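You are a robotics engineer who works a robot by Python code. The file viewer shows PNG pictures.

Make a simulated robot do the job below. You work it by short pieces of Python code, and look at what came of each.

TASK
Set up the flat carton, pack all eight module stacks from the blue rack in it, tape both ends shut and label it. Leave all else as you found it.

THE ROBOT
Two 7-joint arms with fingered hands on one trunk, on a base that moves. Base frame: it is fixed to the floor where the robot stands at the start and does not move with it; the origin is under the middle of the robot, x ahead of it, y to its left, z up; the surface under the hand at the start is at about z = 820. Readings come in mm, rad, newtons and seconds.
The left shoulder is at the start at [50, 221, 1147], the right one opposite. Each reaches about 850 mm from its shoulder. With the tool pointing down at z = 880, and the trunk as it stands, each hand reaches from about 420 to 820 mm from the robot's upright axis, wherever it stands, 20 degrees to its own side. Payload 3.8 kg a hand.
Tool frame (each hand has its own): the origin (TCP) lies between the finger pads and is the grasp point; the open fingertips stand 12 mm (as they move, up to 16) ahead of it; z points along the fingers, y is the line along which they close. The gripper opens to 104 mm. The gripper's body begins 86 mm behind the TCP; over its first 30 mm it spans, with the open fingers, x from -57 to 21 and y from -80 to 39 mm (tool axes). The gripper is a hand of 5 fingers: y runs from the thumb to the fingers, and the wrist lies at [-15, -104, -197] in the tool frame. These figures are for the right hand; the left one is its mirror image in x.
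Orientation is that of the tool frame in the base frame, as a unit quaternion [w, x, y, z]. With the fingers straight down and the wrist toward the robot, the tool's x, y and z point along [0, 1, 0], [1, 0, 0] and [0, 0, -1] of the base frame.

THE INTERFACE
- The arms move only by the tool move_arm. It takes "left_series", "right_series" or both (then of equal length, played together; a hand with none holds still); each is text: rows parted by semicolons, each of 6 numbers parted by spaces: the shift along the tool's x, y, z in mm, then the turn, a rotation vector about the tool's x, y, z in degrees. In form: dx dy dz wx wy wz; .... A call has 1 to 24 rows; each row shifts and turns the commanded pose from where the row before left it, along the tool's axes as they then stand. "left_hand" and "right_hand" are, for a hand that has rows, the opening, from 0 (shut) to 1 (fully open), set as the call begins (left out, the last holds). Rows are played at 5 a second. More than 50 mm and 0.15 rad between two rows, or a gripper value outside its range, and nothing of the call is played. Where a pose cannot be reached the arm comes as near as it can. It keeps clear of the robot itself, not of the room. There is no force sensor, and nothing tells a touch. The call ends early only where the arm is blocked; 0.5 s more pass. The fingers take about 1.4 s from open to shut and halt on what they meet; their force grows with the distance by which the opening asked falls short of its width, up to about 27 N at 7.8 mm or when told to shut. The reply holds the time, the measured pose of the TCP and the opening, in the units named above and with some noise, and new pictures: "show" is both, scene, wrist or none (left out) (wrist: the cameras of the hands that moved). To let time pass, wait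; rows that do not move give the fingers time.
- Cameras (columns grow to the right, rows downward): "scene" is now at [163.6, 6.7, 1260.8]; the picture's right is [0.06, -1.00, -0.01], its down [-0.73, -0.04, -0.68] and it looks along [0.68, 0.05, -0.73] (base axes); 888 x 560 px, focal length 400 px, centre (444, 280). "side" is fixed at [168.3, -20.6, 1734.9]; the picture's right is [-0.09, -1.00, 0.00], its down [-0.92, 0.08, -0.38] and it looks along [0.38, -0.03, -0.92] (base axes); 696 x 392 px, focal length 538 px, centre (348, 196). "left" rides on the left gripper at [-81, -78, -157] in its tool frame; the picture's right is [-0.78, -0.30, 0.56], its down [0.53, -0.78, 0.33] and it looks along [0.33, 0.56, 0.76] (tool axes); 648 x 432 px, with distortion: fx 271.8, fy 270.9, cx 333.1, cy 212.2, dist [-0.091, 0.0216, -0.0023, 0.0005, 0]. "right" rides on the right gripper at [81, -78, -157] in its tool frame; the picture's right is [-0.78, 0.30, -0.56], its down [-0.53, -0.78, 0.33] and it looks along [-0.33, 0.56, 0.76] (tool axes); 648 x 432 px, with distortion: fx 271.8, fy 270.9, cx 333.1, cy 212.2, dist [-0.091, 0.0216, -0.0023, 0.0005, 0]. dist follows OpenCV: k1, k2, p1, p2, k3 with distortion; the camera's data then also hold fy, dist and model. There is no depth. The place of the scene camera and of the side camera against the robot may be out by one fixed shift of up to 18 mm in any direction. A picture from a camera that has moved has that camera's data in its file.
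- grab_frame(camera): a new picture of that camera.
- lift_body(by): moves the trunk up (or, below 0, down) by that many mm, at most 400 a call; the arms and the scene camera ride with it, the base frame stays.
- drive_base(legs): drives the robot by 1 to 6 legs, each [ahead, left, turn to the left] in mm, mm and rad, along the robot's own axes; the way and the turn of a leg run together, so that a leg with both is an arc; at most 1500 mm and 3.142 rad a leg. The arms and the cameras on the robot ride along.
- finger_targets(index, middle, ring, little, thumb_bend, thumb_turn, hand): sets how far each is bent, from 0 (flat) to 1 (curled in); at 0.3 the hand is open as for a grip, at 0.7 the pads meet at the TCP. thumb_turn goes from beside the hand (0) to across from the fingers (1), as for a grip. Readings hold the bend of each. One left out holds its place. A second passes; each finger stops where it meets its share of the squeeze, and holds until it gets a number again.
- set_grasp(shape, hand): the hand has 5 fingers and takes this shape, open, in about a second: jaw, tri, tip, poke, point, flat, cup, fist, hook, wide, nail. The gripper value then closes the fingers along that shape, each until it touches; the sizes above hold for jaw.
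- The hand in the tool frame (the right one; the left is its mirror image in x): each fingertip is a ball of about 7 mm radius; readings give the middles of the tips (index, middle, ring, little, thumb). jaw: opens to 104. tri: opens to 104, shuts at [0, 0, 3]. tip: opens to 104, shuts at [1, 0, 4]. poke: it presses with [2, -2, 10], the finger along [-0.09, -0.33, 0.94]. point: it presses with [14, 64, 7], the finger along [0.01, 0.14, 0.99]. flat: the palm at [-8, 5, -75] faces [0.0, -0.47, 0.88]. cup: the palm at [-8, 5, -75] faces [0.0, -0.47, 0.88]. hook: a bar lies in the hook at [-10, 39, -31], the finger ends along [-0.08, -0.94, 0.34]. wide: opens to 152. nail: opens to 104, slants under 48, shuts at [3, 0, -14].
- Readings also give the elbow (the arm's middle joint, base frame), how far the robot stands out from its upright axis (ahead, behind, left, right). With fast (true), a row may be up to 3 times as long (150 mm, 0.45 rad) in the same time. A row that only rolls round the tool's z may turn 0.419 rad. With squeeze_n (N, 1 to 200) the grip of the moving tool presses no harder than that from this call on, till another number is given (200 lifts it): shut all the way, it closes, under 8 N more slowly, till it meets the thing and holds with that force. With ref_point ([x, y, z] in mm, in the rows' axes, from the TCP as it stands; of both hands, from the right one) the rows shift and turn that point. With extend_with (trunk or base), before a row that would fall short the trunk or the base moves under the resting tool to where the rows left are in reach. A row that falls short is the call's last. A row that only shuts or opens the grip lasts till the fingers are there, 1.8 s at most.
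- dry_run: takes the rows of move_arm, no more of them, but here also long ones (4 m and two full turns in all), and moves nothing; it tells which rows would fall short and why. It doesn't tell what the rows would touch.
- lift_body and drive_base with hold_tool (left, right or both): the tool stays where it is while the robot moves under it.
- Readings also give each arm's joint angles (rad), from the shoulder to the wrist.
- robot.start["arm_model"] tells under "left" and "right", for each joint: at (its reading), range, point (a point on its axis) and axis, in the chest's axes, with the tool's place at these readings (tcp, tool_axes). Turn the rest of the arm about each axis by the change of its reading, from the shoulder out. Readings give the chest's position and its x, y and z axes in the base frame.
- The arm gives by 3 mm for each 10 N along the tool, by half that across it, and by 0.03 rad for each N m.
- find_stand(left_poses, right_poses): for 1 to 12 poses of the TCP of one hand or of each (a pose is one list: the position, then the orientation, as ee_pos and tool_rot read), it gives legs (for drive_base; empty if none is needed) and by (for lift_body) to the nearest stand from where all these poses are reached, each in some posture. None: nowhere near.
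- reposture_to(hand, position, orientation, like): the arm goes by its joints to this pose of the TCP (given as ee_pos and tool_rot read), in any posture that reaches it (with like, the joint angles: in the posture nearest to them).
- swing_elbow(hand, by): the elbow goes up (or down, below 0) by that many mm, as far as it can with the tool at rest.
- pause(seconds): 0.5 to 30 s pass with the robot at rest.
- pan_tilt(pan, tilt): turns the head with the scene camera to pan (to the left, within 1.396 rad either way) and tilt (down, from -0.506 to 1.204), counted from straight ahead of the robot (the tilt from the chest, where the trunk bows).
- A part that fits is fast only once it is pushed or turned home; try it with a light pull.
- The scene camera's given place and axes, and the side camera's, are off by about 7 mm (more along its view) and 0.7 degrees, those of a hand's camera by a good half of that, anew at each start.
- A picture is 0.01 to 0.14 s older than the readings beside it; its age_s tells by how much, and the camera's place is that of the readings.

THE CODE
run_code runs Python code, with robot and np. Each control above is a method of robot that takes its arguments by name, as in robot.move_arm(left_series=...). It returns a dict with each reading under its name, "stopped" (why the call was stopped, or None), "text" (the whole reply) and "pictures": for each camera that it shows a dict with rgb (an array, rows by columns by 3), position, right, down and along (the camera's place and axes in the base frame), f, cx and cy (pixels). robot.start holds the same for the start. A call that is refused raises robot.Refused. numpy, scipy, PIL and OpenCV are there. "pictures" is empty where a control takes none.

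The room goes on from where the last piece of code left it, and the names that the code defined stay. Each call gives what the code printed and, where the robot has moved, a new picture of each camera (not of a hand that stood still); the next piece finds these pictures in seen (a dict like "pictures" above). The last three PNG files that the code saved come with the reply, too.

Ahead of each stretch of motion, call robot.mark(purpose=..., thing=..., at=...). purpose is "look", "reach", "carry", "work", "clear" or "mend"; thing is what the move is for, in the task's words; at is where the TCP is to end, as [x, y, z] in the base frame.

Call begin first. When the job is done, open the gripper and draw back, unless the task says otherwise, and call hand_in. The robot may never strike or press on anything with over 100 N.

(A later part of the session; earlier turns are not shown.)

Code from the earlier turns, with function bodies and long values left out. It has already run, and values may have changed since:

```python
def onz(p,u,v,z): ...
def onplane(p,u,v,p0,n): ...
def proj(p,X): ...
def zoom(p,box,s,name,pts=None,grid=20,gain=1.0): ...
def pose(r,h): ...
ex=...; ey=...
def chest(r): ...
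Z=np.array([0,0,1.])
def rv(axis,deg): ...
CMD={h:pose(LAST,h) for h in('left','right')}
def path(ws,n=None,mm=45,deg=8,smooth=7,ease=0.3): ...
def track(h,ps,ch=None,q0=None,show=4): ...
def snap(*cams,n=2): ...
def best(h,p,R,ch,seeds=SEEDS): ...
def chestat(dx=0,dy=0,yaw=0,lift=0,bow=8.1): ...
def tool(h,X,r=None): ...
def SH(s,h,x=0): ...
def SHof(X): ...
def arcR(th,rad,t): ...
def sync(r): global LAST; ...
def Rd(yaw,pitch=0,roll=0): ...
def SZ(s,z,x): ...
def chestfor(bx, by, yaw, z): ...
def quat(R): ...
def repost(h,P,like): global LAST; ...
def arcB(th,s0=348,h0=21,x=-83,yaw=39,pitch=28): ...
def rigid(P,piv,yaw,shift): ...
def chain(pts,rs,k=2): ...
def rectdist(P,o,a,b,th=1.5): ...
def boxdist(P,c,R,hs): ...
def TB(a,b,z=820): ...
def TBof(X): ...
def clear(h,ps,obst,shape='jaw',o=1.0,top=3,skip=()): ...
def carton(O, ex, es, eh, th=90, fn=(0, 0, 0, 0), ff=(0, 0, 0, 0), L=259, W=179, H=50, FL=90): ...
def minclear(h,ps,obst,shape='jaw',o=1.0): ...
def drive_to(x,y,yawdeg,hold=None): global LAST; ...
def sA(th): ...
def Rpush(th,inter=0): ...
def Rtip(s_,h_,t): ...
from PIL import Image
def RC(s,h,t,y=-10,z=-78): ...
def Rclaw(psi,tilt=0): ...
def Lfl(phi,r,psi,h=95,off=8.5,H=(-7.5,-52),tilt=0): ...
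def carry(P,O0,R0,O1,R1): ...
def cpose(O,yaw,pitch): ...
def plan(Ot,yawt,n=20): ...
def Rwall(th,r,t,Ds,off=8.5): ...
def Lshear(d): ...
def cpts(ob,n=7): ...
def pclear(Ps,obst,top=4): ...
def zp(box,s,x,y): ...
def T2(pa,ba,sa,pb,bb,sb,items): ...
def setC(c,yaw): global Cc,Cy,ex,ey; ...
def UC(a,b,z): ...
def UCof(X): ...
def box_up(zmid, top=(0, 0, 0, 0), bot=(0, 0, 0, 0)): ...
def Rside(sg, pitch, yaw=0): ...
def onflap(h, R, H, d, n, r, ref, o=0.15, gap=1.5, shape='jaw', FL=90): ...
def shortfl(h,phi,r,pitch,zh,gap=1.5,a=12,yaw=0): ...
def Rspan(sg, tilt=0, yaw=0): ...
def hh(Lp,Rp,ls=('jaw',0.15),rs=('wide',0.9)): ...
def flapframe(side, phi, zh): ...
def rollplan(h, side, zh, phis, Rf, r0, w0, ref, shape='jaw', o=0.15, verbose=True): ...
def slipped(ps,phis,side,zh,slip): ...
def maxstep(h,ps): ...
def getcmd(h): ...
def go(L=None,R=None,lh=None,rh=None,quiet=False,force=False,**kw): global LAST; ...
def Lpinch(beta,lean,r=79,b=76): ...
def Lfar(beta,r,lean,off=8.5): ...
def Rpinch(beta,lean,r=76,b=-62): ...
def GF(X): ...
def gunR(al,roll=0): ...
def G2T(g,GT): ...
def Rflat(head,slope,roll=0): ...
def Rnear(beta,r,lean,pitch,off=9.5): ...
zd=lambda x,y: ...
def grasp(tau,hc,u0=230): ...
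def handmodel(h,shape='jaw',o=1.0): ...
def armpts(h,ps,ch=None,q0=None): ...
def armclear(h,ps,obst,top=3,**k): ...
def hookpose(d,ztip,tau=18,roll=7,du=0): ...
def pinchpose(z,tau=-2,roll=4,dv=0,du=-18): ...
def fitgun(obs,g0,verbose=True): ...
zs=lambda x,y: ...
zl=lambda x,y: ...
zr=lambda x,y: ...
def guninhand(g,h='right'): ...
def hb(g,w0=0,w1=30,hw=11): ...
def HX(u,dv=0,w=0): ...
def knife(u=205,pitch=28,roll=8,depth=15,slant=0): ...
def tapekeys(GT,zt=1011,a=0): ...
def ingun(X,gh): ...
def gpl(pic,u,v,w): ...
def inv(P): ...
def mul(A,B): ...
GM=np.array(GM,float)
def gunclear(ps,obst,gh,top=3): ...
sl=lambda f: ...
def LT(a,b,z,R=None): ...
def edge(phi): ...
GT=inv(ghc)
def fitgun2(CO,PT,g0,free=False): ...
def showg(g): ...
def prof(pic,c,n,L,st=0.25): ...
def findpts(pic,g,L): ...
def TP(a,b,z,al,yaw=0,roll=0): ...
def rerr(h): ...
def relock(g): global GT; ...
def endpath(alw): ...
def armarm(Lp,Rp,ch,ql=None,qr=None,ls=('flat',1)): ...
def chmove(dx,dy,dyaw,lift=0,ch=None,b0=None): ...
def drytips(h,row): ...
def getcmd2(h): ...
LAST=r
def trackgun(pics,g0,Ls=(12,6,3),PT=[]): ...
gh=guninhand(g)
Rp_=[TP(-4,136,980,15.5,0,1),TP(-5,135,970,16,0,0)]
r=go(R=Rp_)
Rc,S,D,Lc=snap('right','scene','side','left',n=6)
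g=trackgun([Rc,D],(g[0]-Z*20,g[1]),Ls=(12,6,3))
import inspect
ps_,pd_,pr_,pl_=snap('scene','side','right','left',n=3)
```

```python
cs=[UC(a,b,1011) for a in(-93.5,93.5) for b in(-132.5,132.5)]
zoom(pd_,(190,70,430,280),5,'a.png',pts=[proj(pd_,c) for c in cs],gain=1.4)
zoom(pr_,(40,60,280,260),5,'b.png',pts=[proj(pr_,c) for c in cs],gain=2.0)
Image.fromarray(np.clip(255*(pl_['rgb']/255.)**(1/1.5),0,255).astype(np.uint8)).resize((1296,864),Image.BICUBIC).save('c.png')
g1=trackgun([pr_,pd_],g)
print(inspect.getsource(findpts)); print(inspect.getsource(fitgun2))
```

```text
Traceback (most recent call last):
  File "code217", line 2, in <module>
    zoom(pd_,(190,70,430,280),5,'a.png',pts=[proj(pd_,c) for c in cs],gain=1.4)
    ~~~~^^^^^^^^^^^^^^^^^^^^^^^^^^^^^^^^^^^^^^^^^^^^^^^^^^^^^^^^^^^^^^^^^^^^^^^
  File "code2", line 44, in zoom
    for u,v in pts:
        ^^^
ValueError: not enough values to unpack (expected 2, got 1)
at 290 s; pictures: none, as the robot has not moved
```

```python
cs=[UC(a,b,1011) for a in(-93.5,93.5) for b in(-132.5,132.5)]
zoom(pd_,(190,70,430,280),5,'a.png',pts=proj(pd_,cs),gain=1.4)
zoom(pr_,(40,60,280,260),5,'b.png',pts=proj(pr_,cs),gain=2.0)
Image.fromarray(np.clip(255*(pl_['rgb']/255.)**(1/1.5),0,255).astype(np.uint8)).resize((1296,864),Image.BICUBIC).save('c.png')
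g1=trackgun([pr_,pd_],g)
```

```text
rms 0.34 []
rms 0.38 []
rms 0.38 []
[('core', 30), ('core', 30)]
roller [  1.6 139.4 962.3] u,v,w in carton axes [[-0.045, 0.947, 0.318], [-0.033, 0.316, -0.948], [-0.998, -0.054, 0.017]] alpha 18.5
at 290 s; pictures: a.png, b.png, c.png
```

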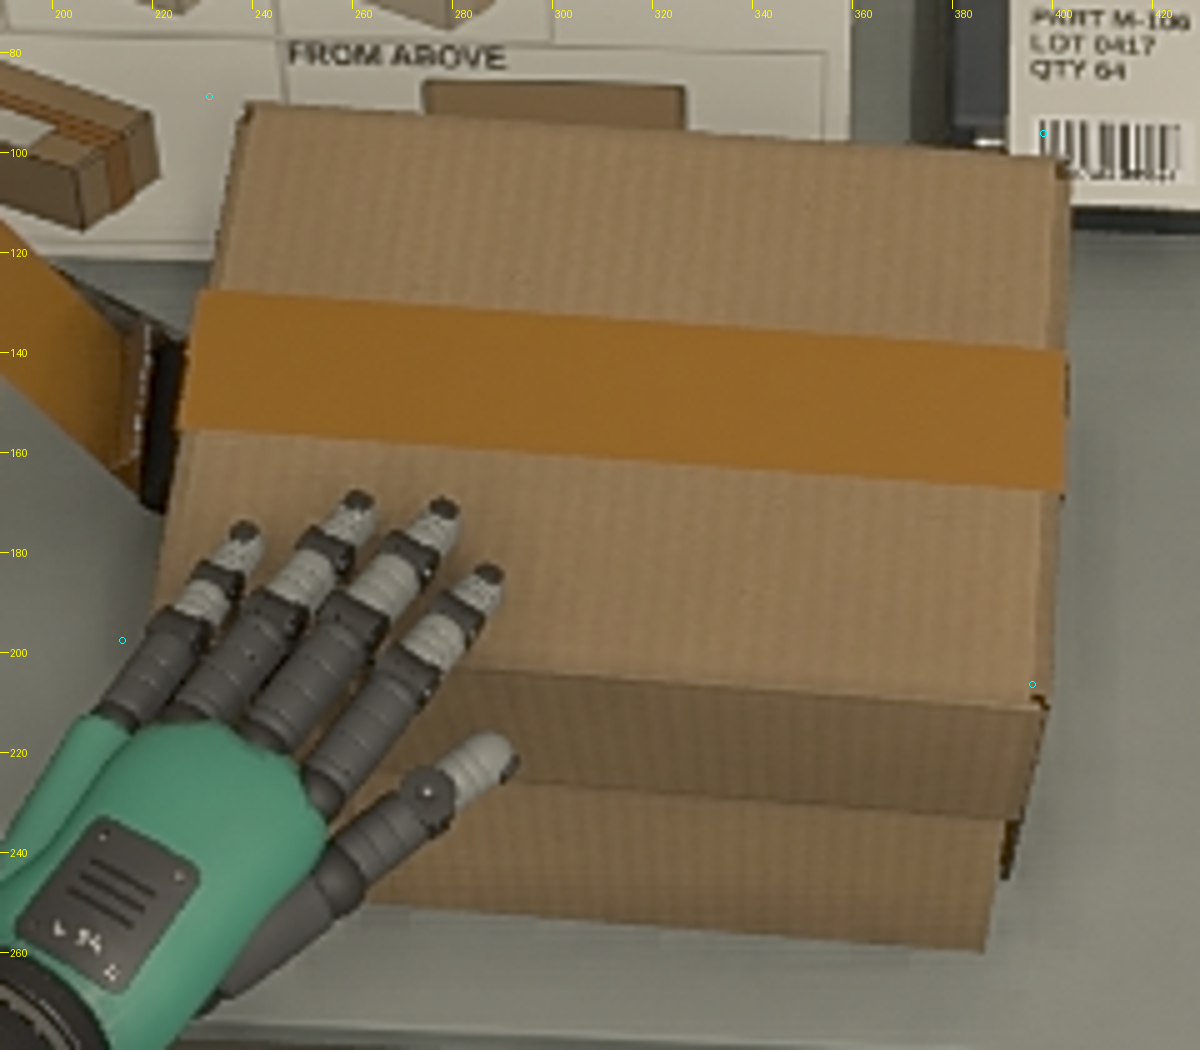

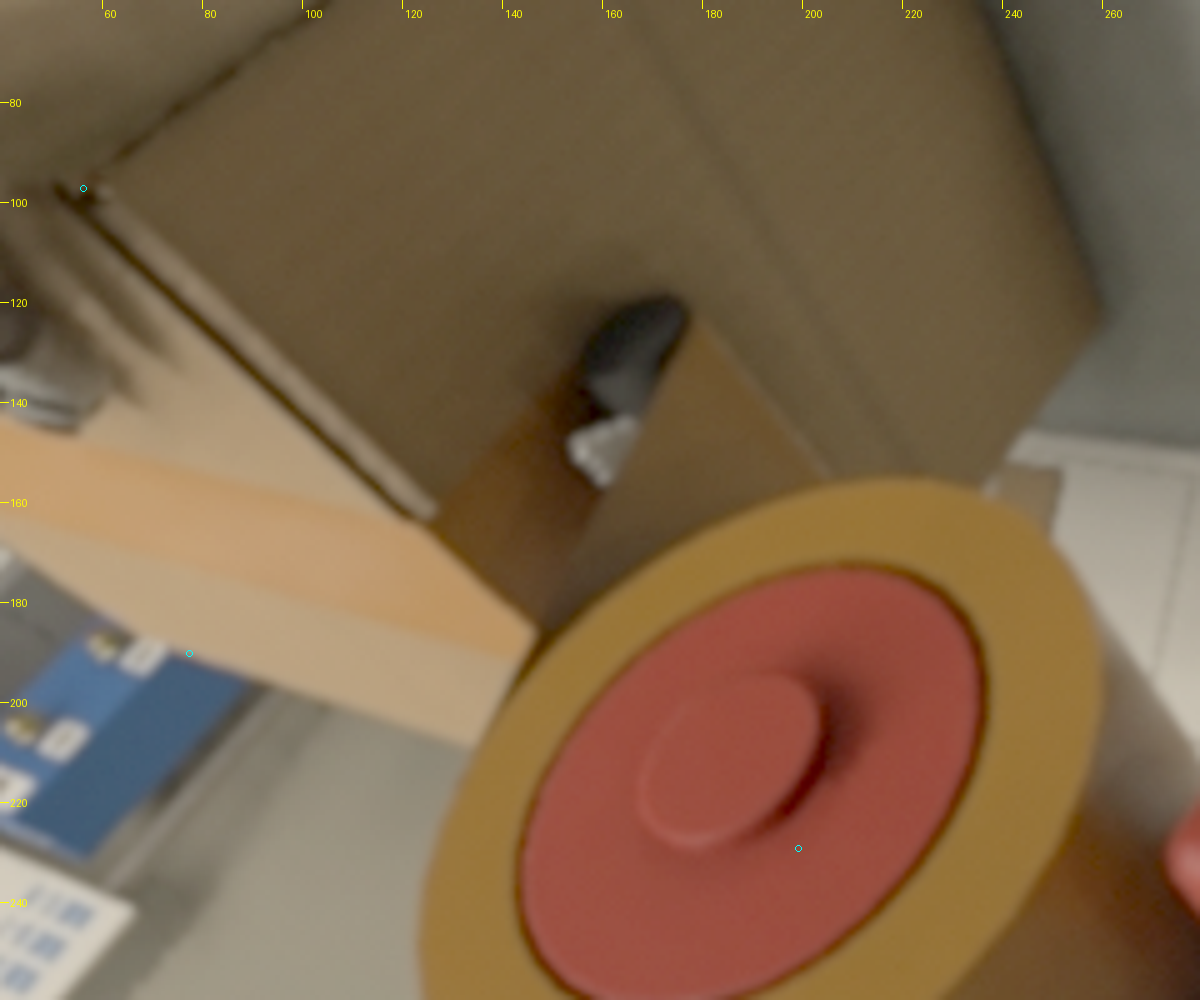

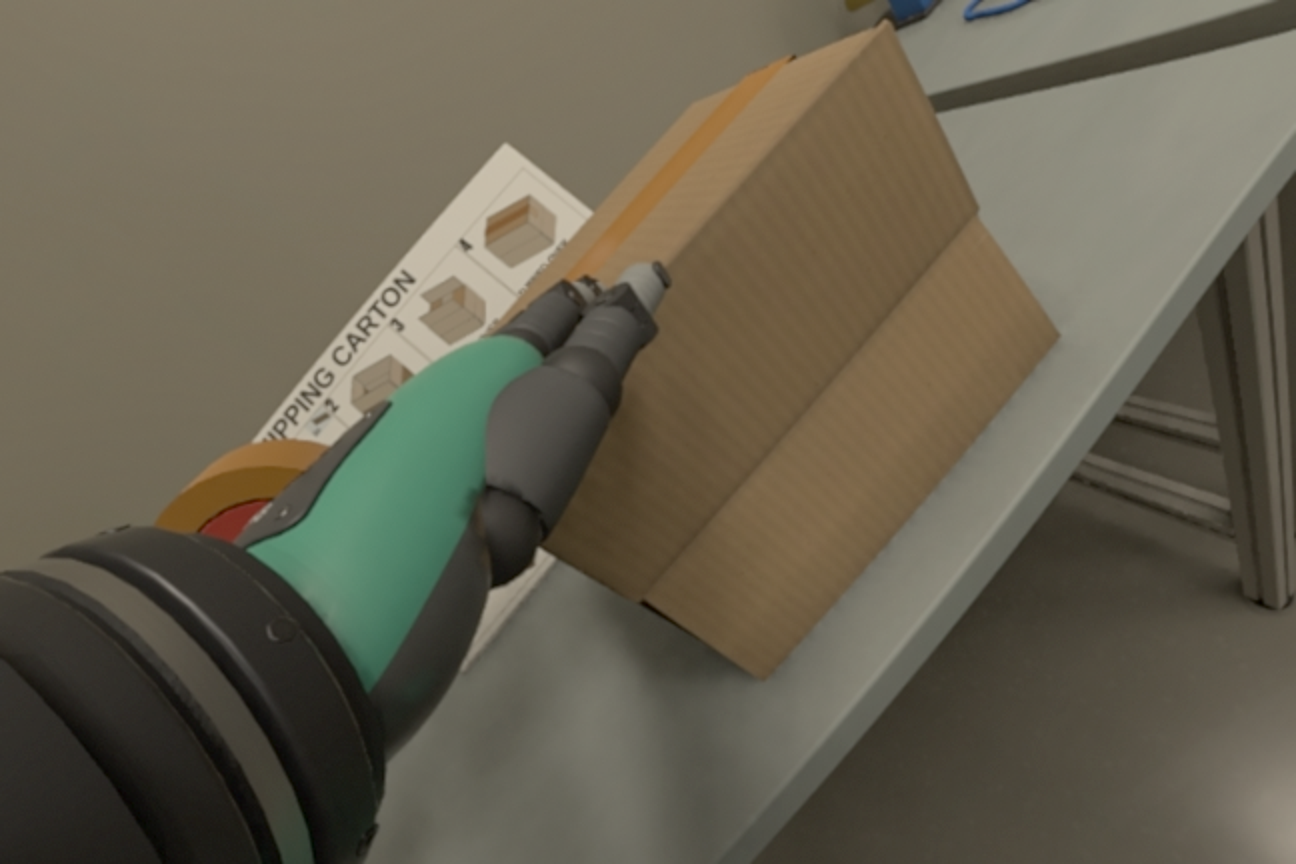

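```python
bx=(190,70,430,280)
P=[onz(pd_,*zp(bx,5,x,y),1010) for x,y in((240,102),(1072,158),(1048,710))]
print([UCof(p) for p in P])
tp=[onz(pd_,*zp(bx,5,x,y),1012) for x,y in((199,289),(179,428),(1063,351),(1062,491))]
print([UCof(p) for p in tp])
bx2=(40,60,280,260)
print(UCof(onz(pr_,*zp(bx2,5,97,178),1008.5)),UCof(onz(pr_,*zp(bx2,5,427,527),1011)),UCof(onz(pr_,*zp(bx2,5,538,630),1011)))
print(CMD['right'][0],pose(LAST,'right')[0],rerr('right'))
print(guninhand(g1), gh)
```

```text
[array([  92.8,  122.9, 1010. ]), array([  85.5, -141.6, 1010. ]), array([-100.9, -137.1, 1010. ])]
[array([  23.4,  126. , 1012. ]), array([ -24.4,  125.5, 1012. ]), array([  15.5, -139.6, 1012. ]), array([ -31.7, -139.9, 1012. ])]
[ -93.5  132.1 1008.5] [ -22.4  124.8 1011. ] [   8.3  124.  1011. ]
[ 607.5  344.4 1039.3] [ 607.1  347.  1039.7] [0.4 0.2 0.1]
(array([146.7,  87.3, 119.7]), array([[-0.7, -0.2,  0.7],
       [-0.4,  0.9, -0.1],
       [-0.6, -0.3, -0.7]])) (array([152.8,  79.5, 118.1]), array([[-0.7, -0.2,  0.7],
       [-0.3,  0.9, -0.1],
       [-0.6, -0.3, -0.7]]))
at 290 s; pictures: none, as the robot has not moved
```

```python
c=UC(-4.2,-7.1,0); setC(c[:2],-9.3); g=g1; showg(g); relock(g); gh=guninhand(g)
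r0=g[0].copy()
def tiltpose(dal,dz=0,db=0,da=0):
    G=(r0+Z*dz+ey*db+ex*da, rv(ex,dal)@g[1]); return mul(G,GT)
for dal in(10,):
    G=rv(ex,dal)@g[1]; print(np.degrees(np.arctan2(G[2,0],G[:,0]@ey)))
ps=[tiltpose(d,-7*min(1,d/20)) for d in np.arange(6,56,6)]
track('right',ps,show=1)
for p in ps[::2]: print(armarm([CMD['left']],[p],chest(LAST)))
```

```text
roller [  1.7 146.6 962.3] u,v,w in carton axes [[-0.072, 0.945, 0.318], [-0.042, 0.315, -0.948], [-0.997, -0.081, 0.017]] alpha 18.6
28.56917027280291
right 0 [ 606.   335.4 1056.8] [1.66, 0.05, -1.85, 1.16, 0.92, -1.9, -0.88] e 0 0 elb [ 391.  187. 1231.] wr [ 482.  494. 1154.]
right 1 [ 604.2  324.5 1073.2] [1.7, 0.15, -1.81, 1.3, 0.94, -1.88, -0.81] e 0 0 elb [ 399.  159. 1246.] wr [ 478.  472. 1184.]
right 2 [ 602.1  311.7 1088.3] [1.74, 0.25, -1.77, 1.43, 0.97, -1.86, -0.74] e 0 0 elb [ 403.  129. 1258.] wr [ 474.  447. 1212.]
right 3 [ 599.8  297.2 1103.4] [1.78, 0.36, -1.73, 1.56, 0.99, -1.83, -0.69] e 0 0 elb [ 404.   98. 1269.] wr [ 470.  419. 1238.]
right 4 [ 597.1  281.1 1117.5] [1.81, 0.47, -1.7, 1.67, 1.01, -1.79, -0.64] e 0 0 elb [ 402.   66. 1277.] wr [ 465.  389. 1262.]
right 5 [ 594.3  263.7 1129.9] [1.84, 0.58, -1.66, 1.77, 1.03, -1.75, -0.6] e 0 0 elb [ 396.   33. 1282.] wr [ 459.  356. 1283.]
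right 6 [ 591.2  245.1 1140.3] [1.85, 0.7, -1.63, 1.87, 1.04, -1.7, -0.57] e 0 0 elb [ 387.   -1. 1283.] wr [ 454.  321. 1299.]
right 7 [ 588.   225.5 1148.8] [1.86, 0.82, -1.59, 1.96, 1.05, -1.63, -0.55] e 0 0 elb [ 373.  -34. 1281.] wr [ 448.  285. 1313.]
right 8 [ 584.7  205.2 1155.1] [1.86, 0.95, -1.55, 2.05, 1.07, -1.56, -0.54] e 0 0 elb [ 355.  -67. 1276.] wr [ 442.  248. 1322.]
(26, 'wrist', 'arm2', 0)
(56, 'lit', 'gun', 0)
(49, 'lit', 'gun', 0)
(39, 'lit', 'gun', 0)
(33, 'lit', 'gun', 0)
at 290 s; pictures: none, as the robot has not moved
```

```python
robot.mark(purpose='work',thing='tape: tilt the dispenser to cut',at=[float(x) for x in ps[7][0]])
go(R=ps[:4],quiet=True)
pd_,pr_=snap('side','right',n=2)
g=trackgun([pr_,pd_],mul(pose(LAST,'right'),gh))
print(pose(LAST,'right')[0]-CMD['right'][0],rerr('right'))
zoom(pr_,(40,60,280,260),5,'b.png',gain=2.0); zoom(pd_,(90,40,430,280),4,'a.png',gain=1.4)
```

```text
rms 1.3 []
rms 0.19 []
rms 0.13 []
[('core', 30)]
roller [  4.3 145.1 955.9] u,v,w in carton axes [[-0.074, 0.735, 0.674], [-0.055, 0.672, -0.738], [-0.996, -0.092, -0.01]] alpha 42.5
[0.6 2.  1.1] [0.3 0.2 0.1]
at 291 s; pictures: scene, right, side, b.png, a.png
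```

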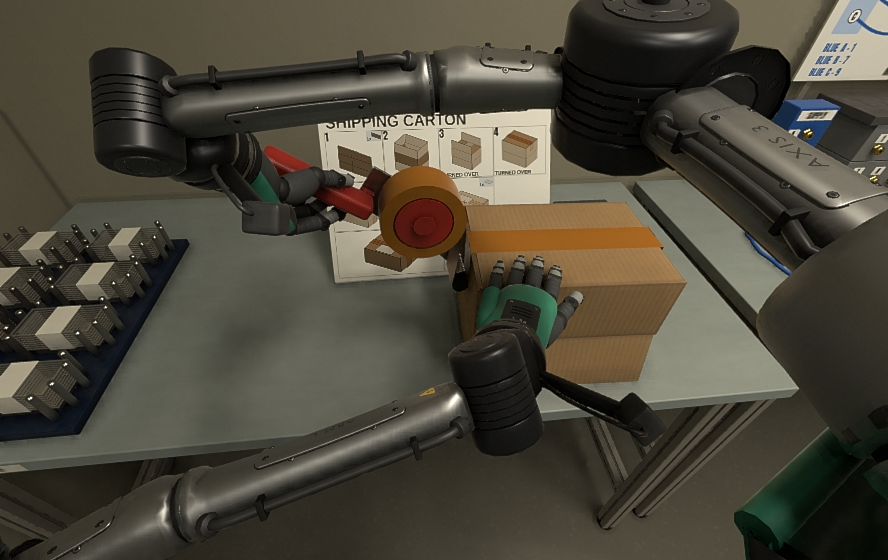

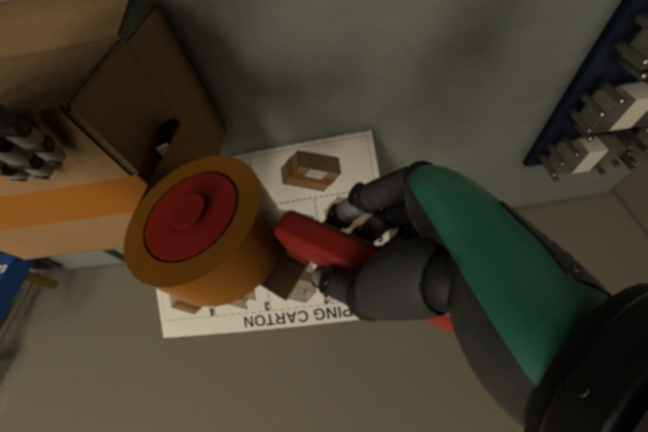

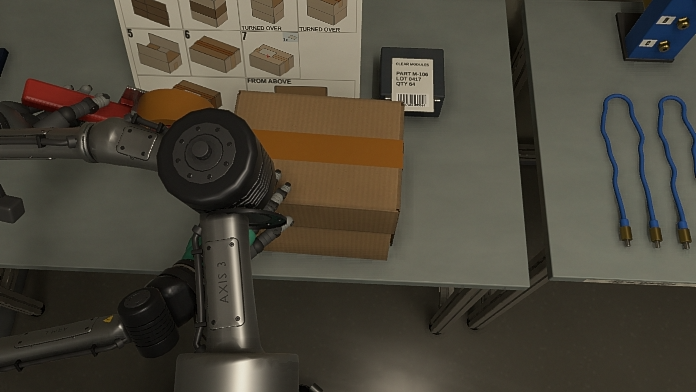

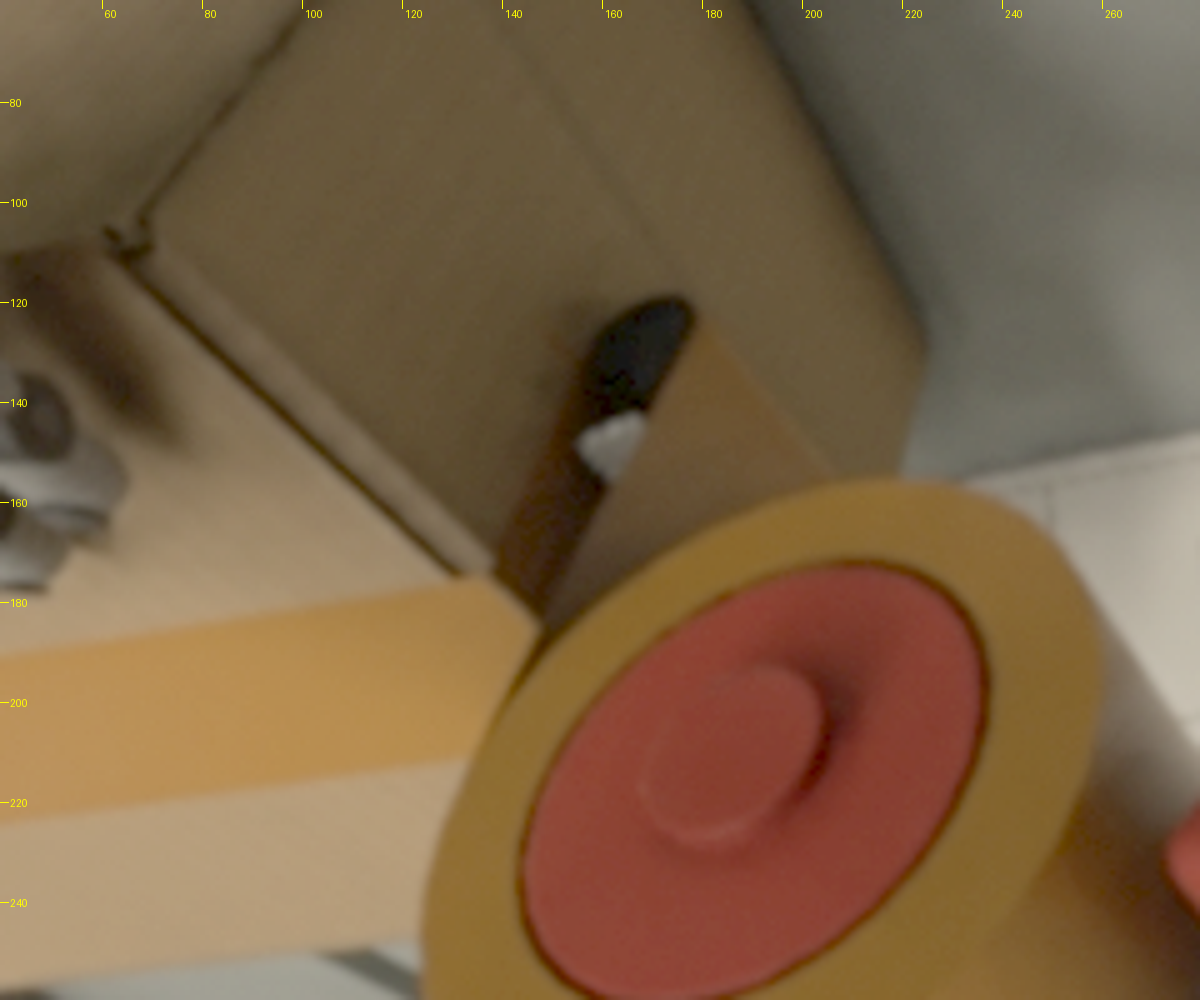

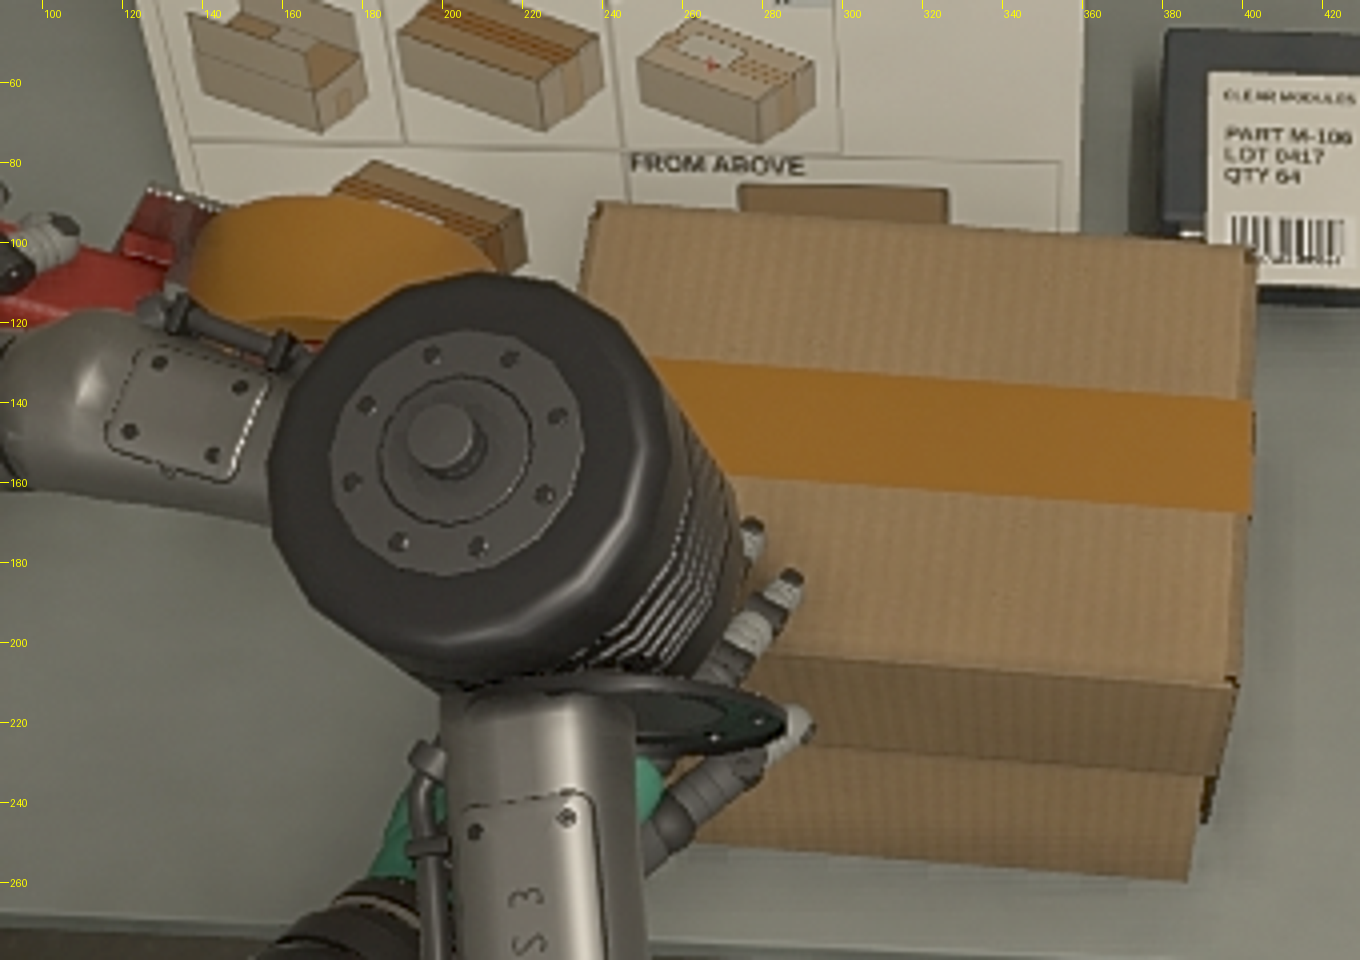

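```python
go(R=ps[4:8],quiet=True)
ps_,pd_,pr_,pl_=snap('scene','side','right','left',n=3)
g=trackgun([pr_,ps_],mul(pose(LAST,'right'),gh))
print(pose(LAST,'right')[0]-CMD['right'][0],rerr('right'))
zoom(pr_,(40,60,280,260),5,'b.png',gain=2.0); zoom(ps_,(380,130,580,330),5,'a.png',gain=1.8)
```

```text
rms 1.58 []
rms 0.39 []
rms 0.41 []
[('core', 30), ('roller', 3), ('core', 30), ('roller', 10)]
roller [  4.7 152.1 954. ] u,v,w in carton axes [[-0.064, 0.358, 0.931], [-0.058, 0.93, -0.362], [-0.996, -0.077, -0.038]] alpha 68.9
[-1.2  1.1  2.5] [ 0.8 -0.3  0.6]
at 292 s; pictures: scene, right, left, side, b.png, a.png
```

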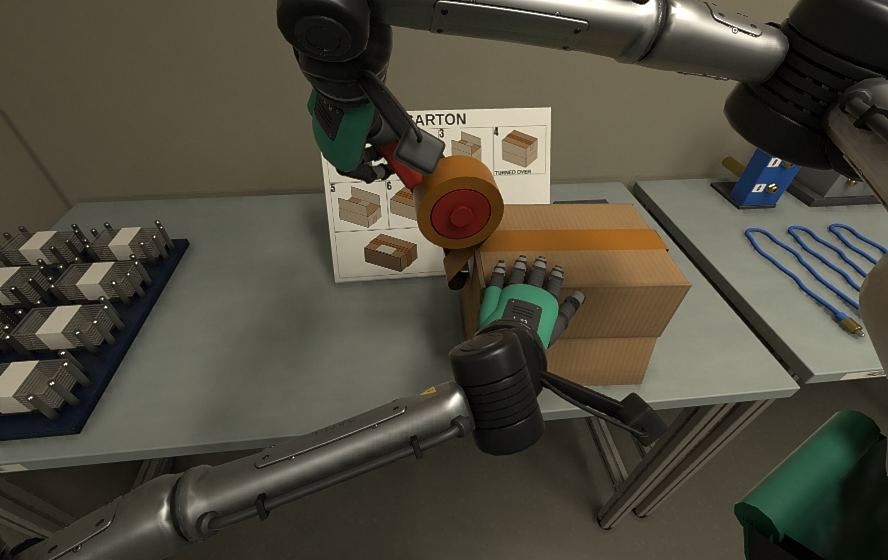

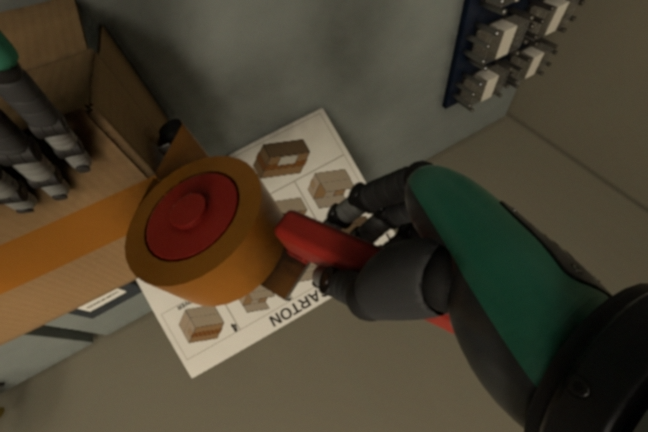

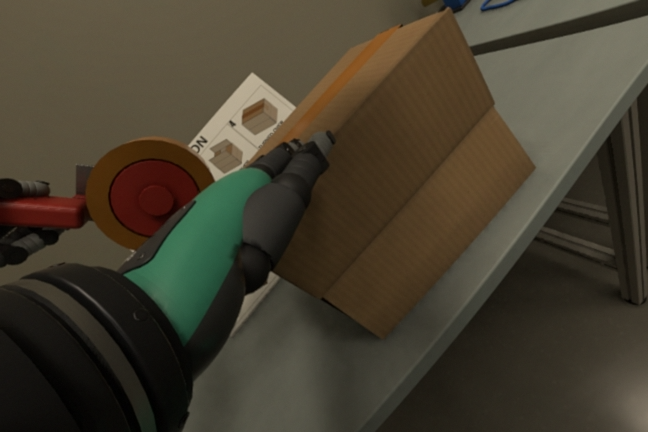

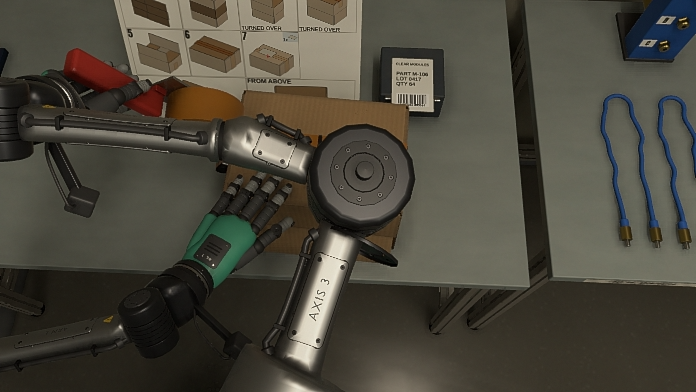

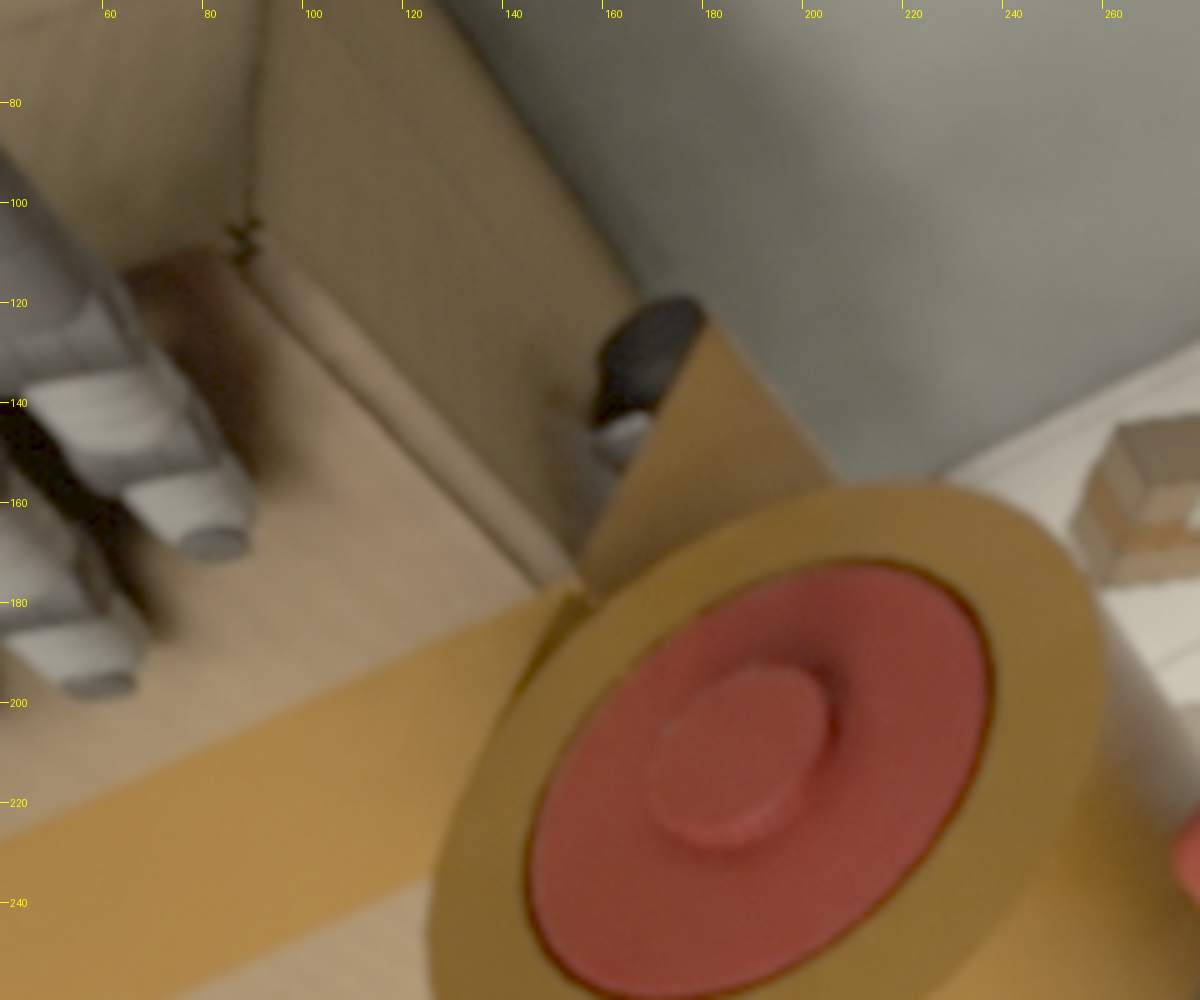

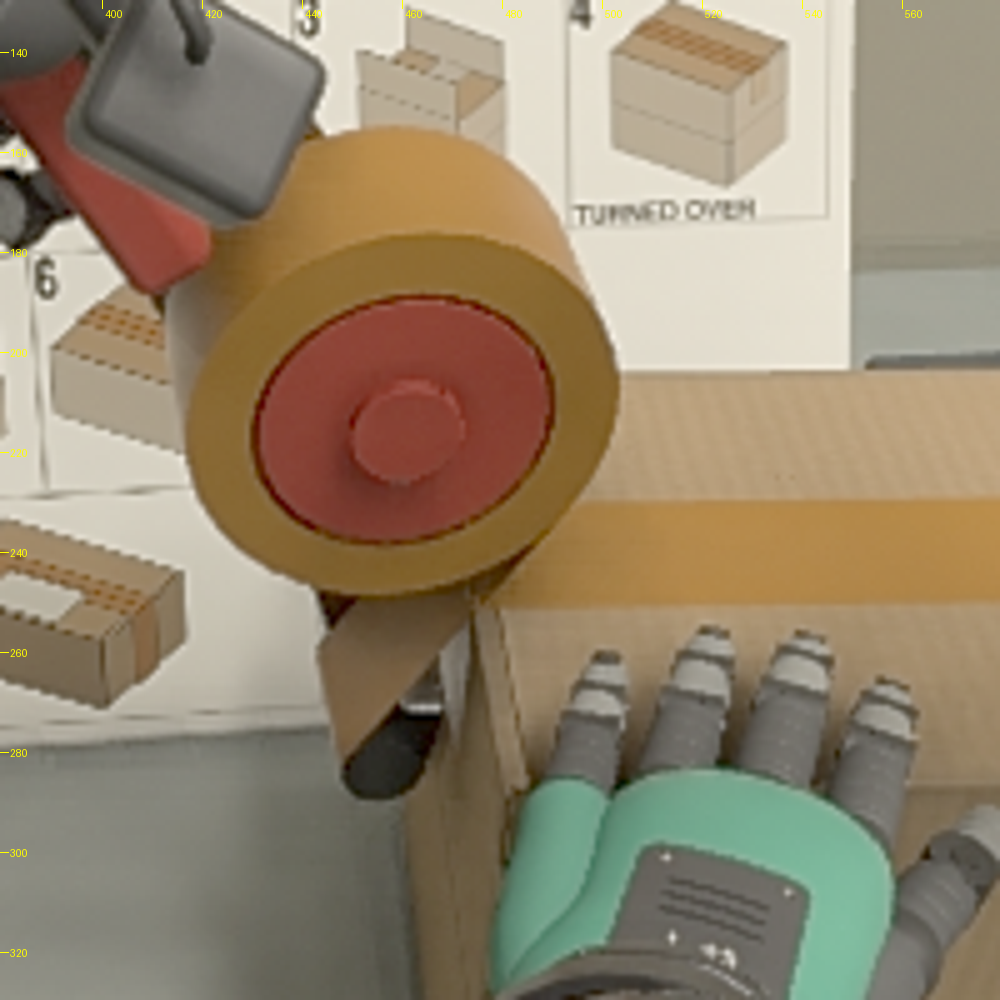

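```python
ps_,pr_,pd_=snap('scene','right','side',n=8)
def gp(u,v,w,G=None):
    G=g if G is None else G; return G[0]+G[1]@np.array([u,v,w],float)
zoom(ps_,(430,235,500,305),14,'a.png',gain=2.2,pts=proj(ps_,[gp(13.3,-23,24),gp(0,0,25),gp(13.3,-23,-24)]),grid=10)
zoom(pr_,(130,105,200,190),12,'b.png',gain=2.4,pts=proj(pr_,[gp(13.3,-23,24),gp(0,0,25)]),grid=10)
zoom(pd_,(190,70,430,280),5,'c.png',gain=1.4)
```

```text
at 292 s; pictures: a.png, b.png, c.png
```

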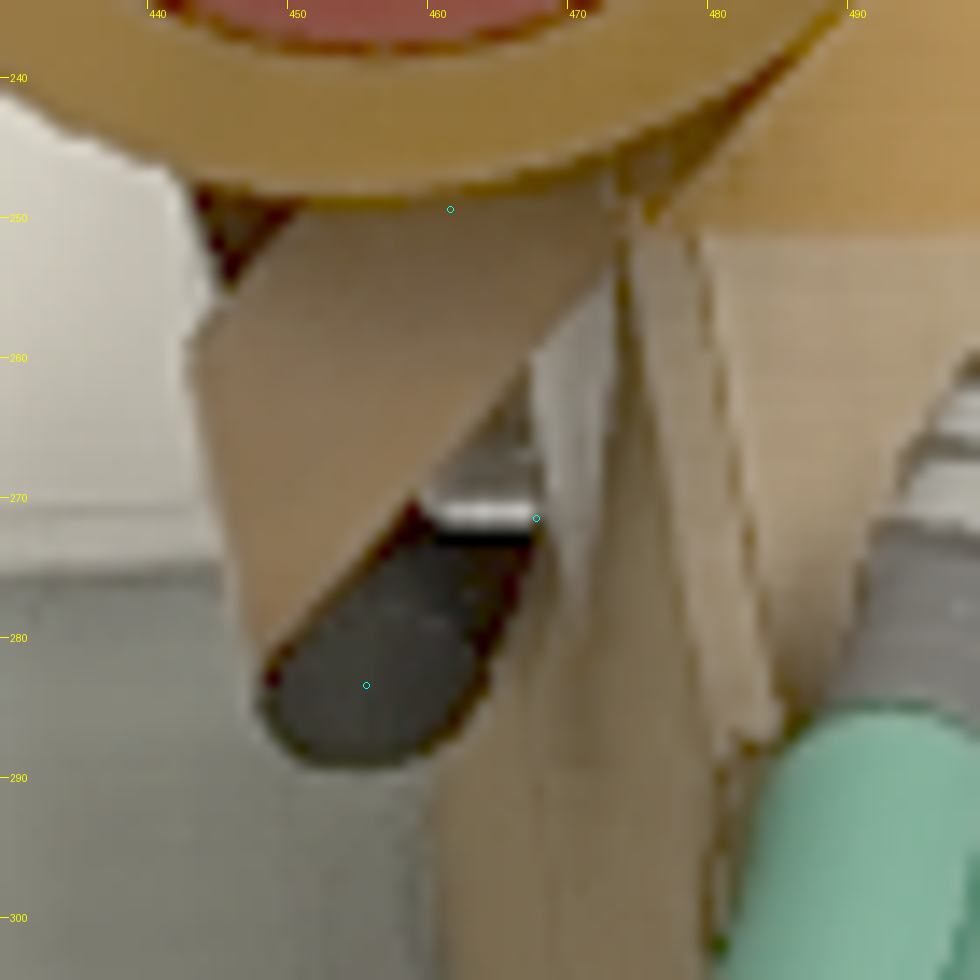

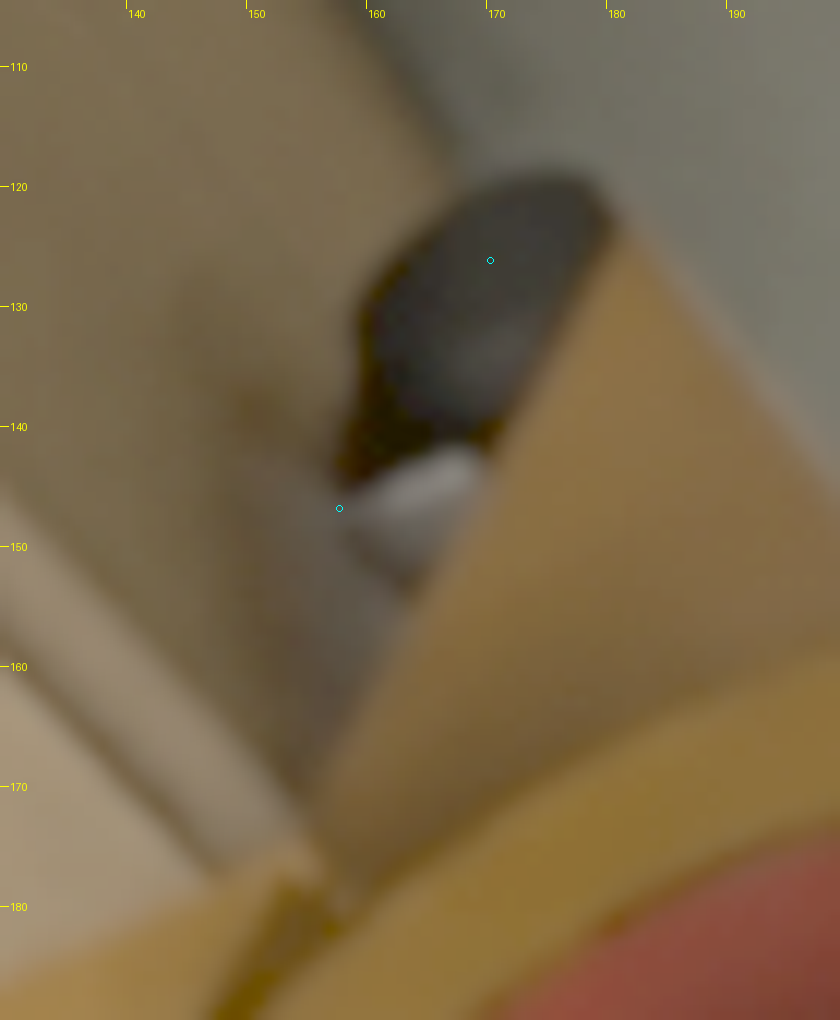

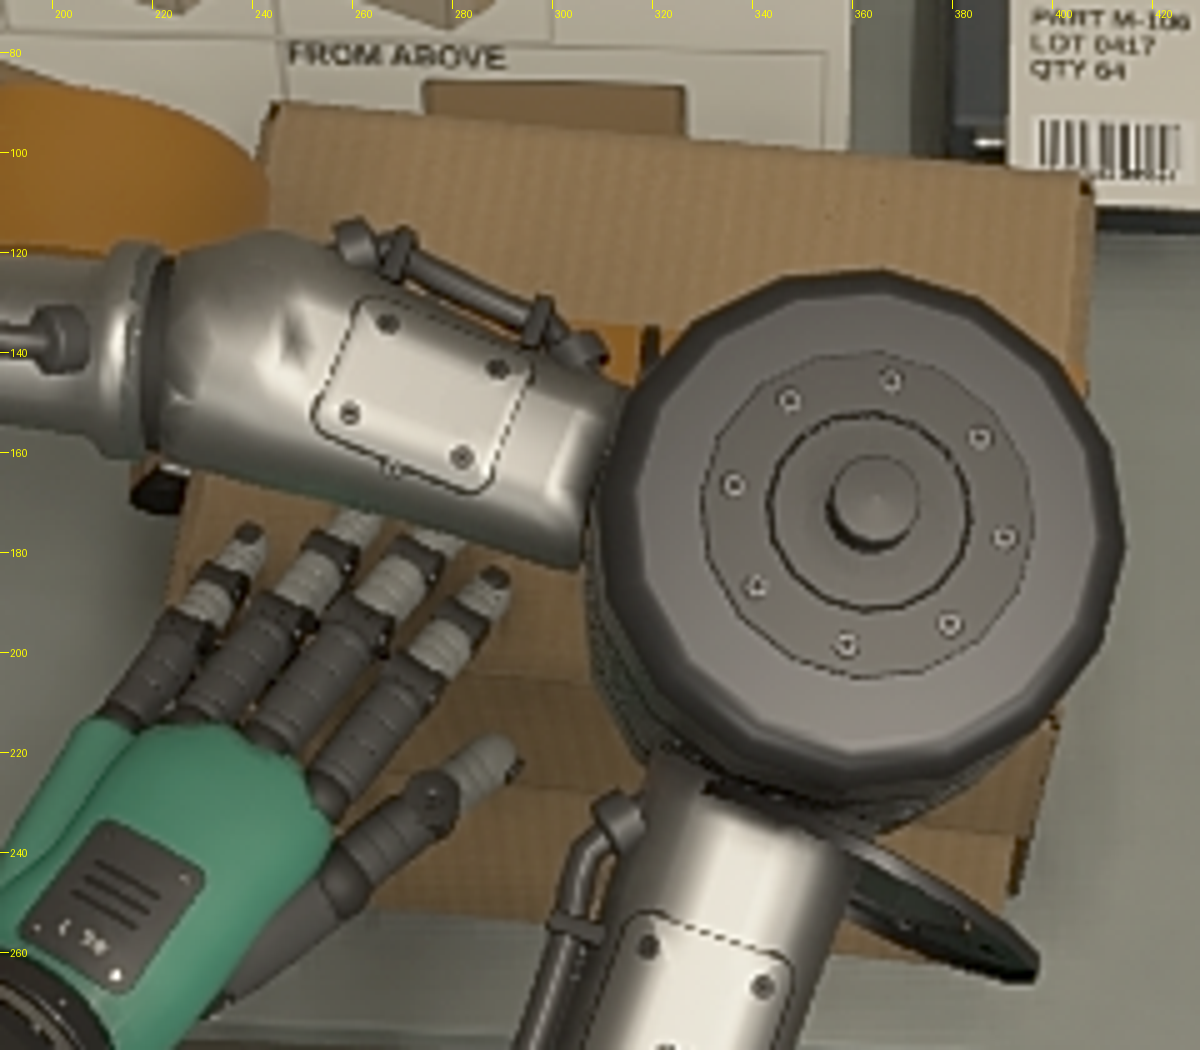

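```python
bx=(190,70,430,280)
P=[onz(pd_,*zp(bx,5,x,y),1010) for x,y in((268,102),(1098,174))]
print([UCof(p) for p in P])
for x,y in((578,630),(600,440)): print(UCof(onplane(ps_,*zp((430,235,500,305),14,x,y),UC(-24,0,0),ex)))
print(UCof(onplane(pr_,*zp((130,105,200,190),12,245,450),UC(-24,0,0),ex)))
print(UCof(gp(13.3,-23,24)))
```

```text
[array([  94. ,  123.8, 1010. ]), array([  88.2, -140.3, 1010. ])]
[-24.  129.4 963.2]
[-24.  128.9 988.6]
[-24.  129.8 969.7]
[-18.7 133.6 973.8]
at 292 s; pictures: none, as the robot has not moved
```

```python
c=UC(0.5,-8.2,0); setC(c[:2],-10.5)
p,R=CMD['right']
ps=path([(p,R),(p+ey*30+Z*8,R),(p+ey*62+Z*25,R)],n=3)
robot.mark(purpose='clear',thing='tape dispenser off the carton',at=[float(x) for x in ps[-1][0]])
go(R=ps,quiet=True)
ps_,pr_,pd_=snap('scene','right','side',n=6)
gh=guninhand(g) if False else gh
g=trackgun([pr_,ps_],mul(pose(LAST,'right'),gh))
zoom(ps_,(360,190,520,330),7,'a.png',gain=2.0,grid=20)
zoom(pr_,(40,60,240,240),6,'b.png',gain=2.2,grid=20)
```

```text
rms 0.66 []
rms 0.65 []
rms 0.64 []
[('core', 30), ('roller', 10), ('core', 30), ('roller', 10)]
roller [ -1.9 212.1 978.5] u,v,w in carton axes [[-0.051, 0.412, 0.91], [-0.102, 0.904, -0.415], [-0.994, -0.114, -0.004]] alpha 65.6
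at 293 s; pictures: scene, right, side, a.png, b.png
```

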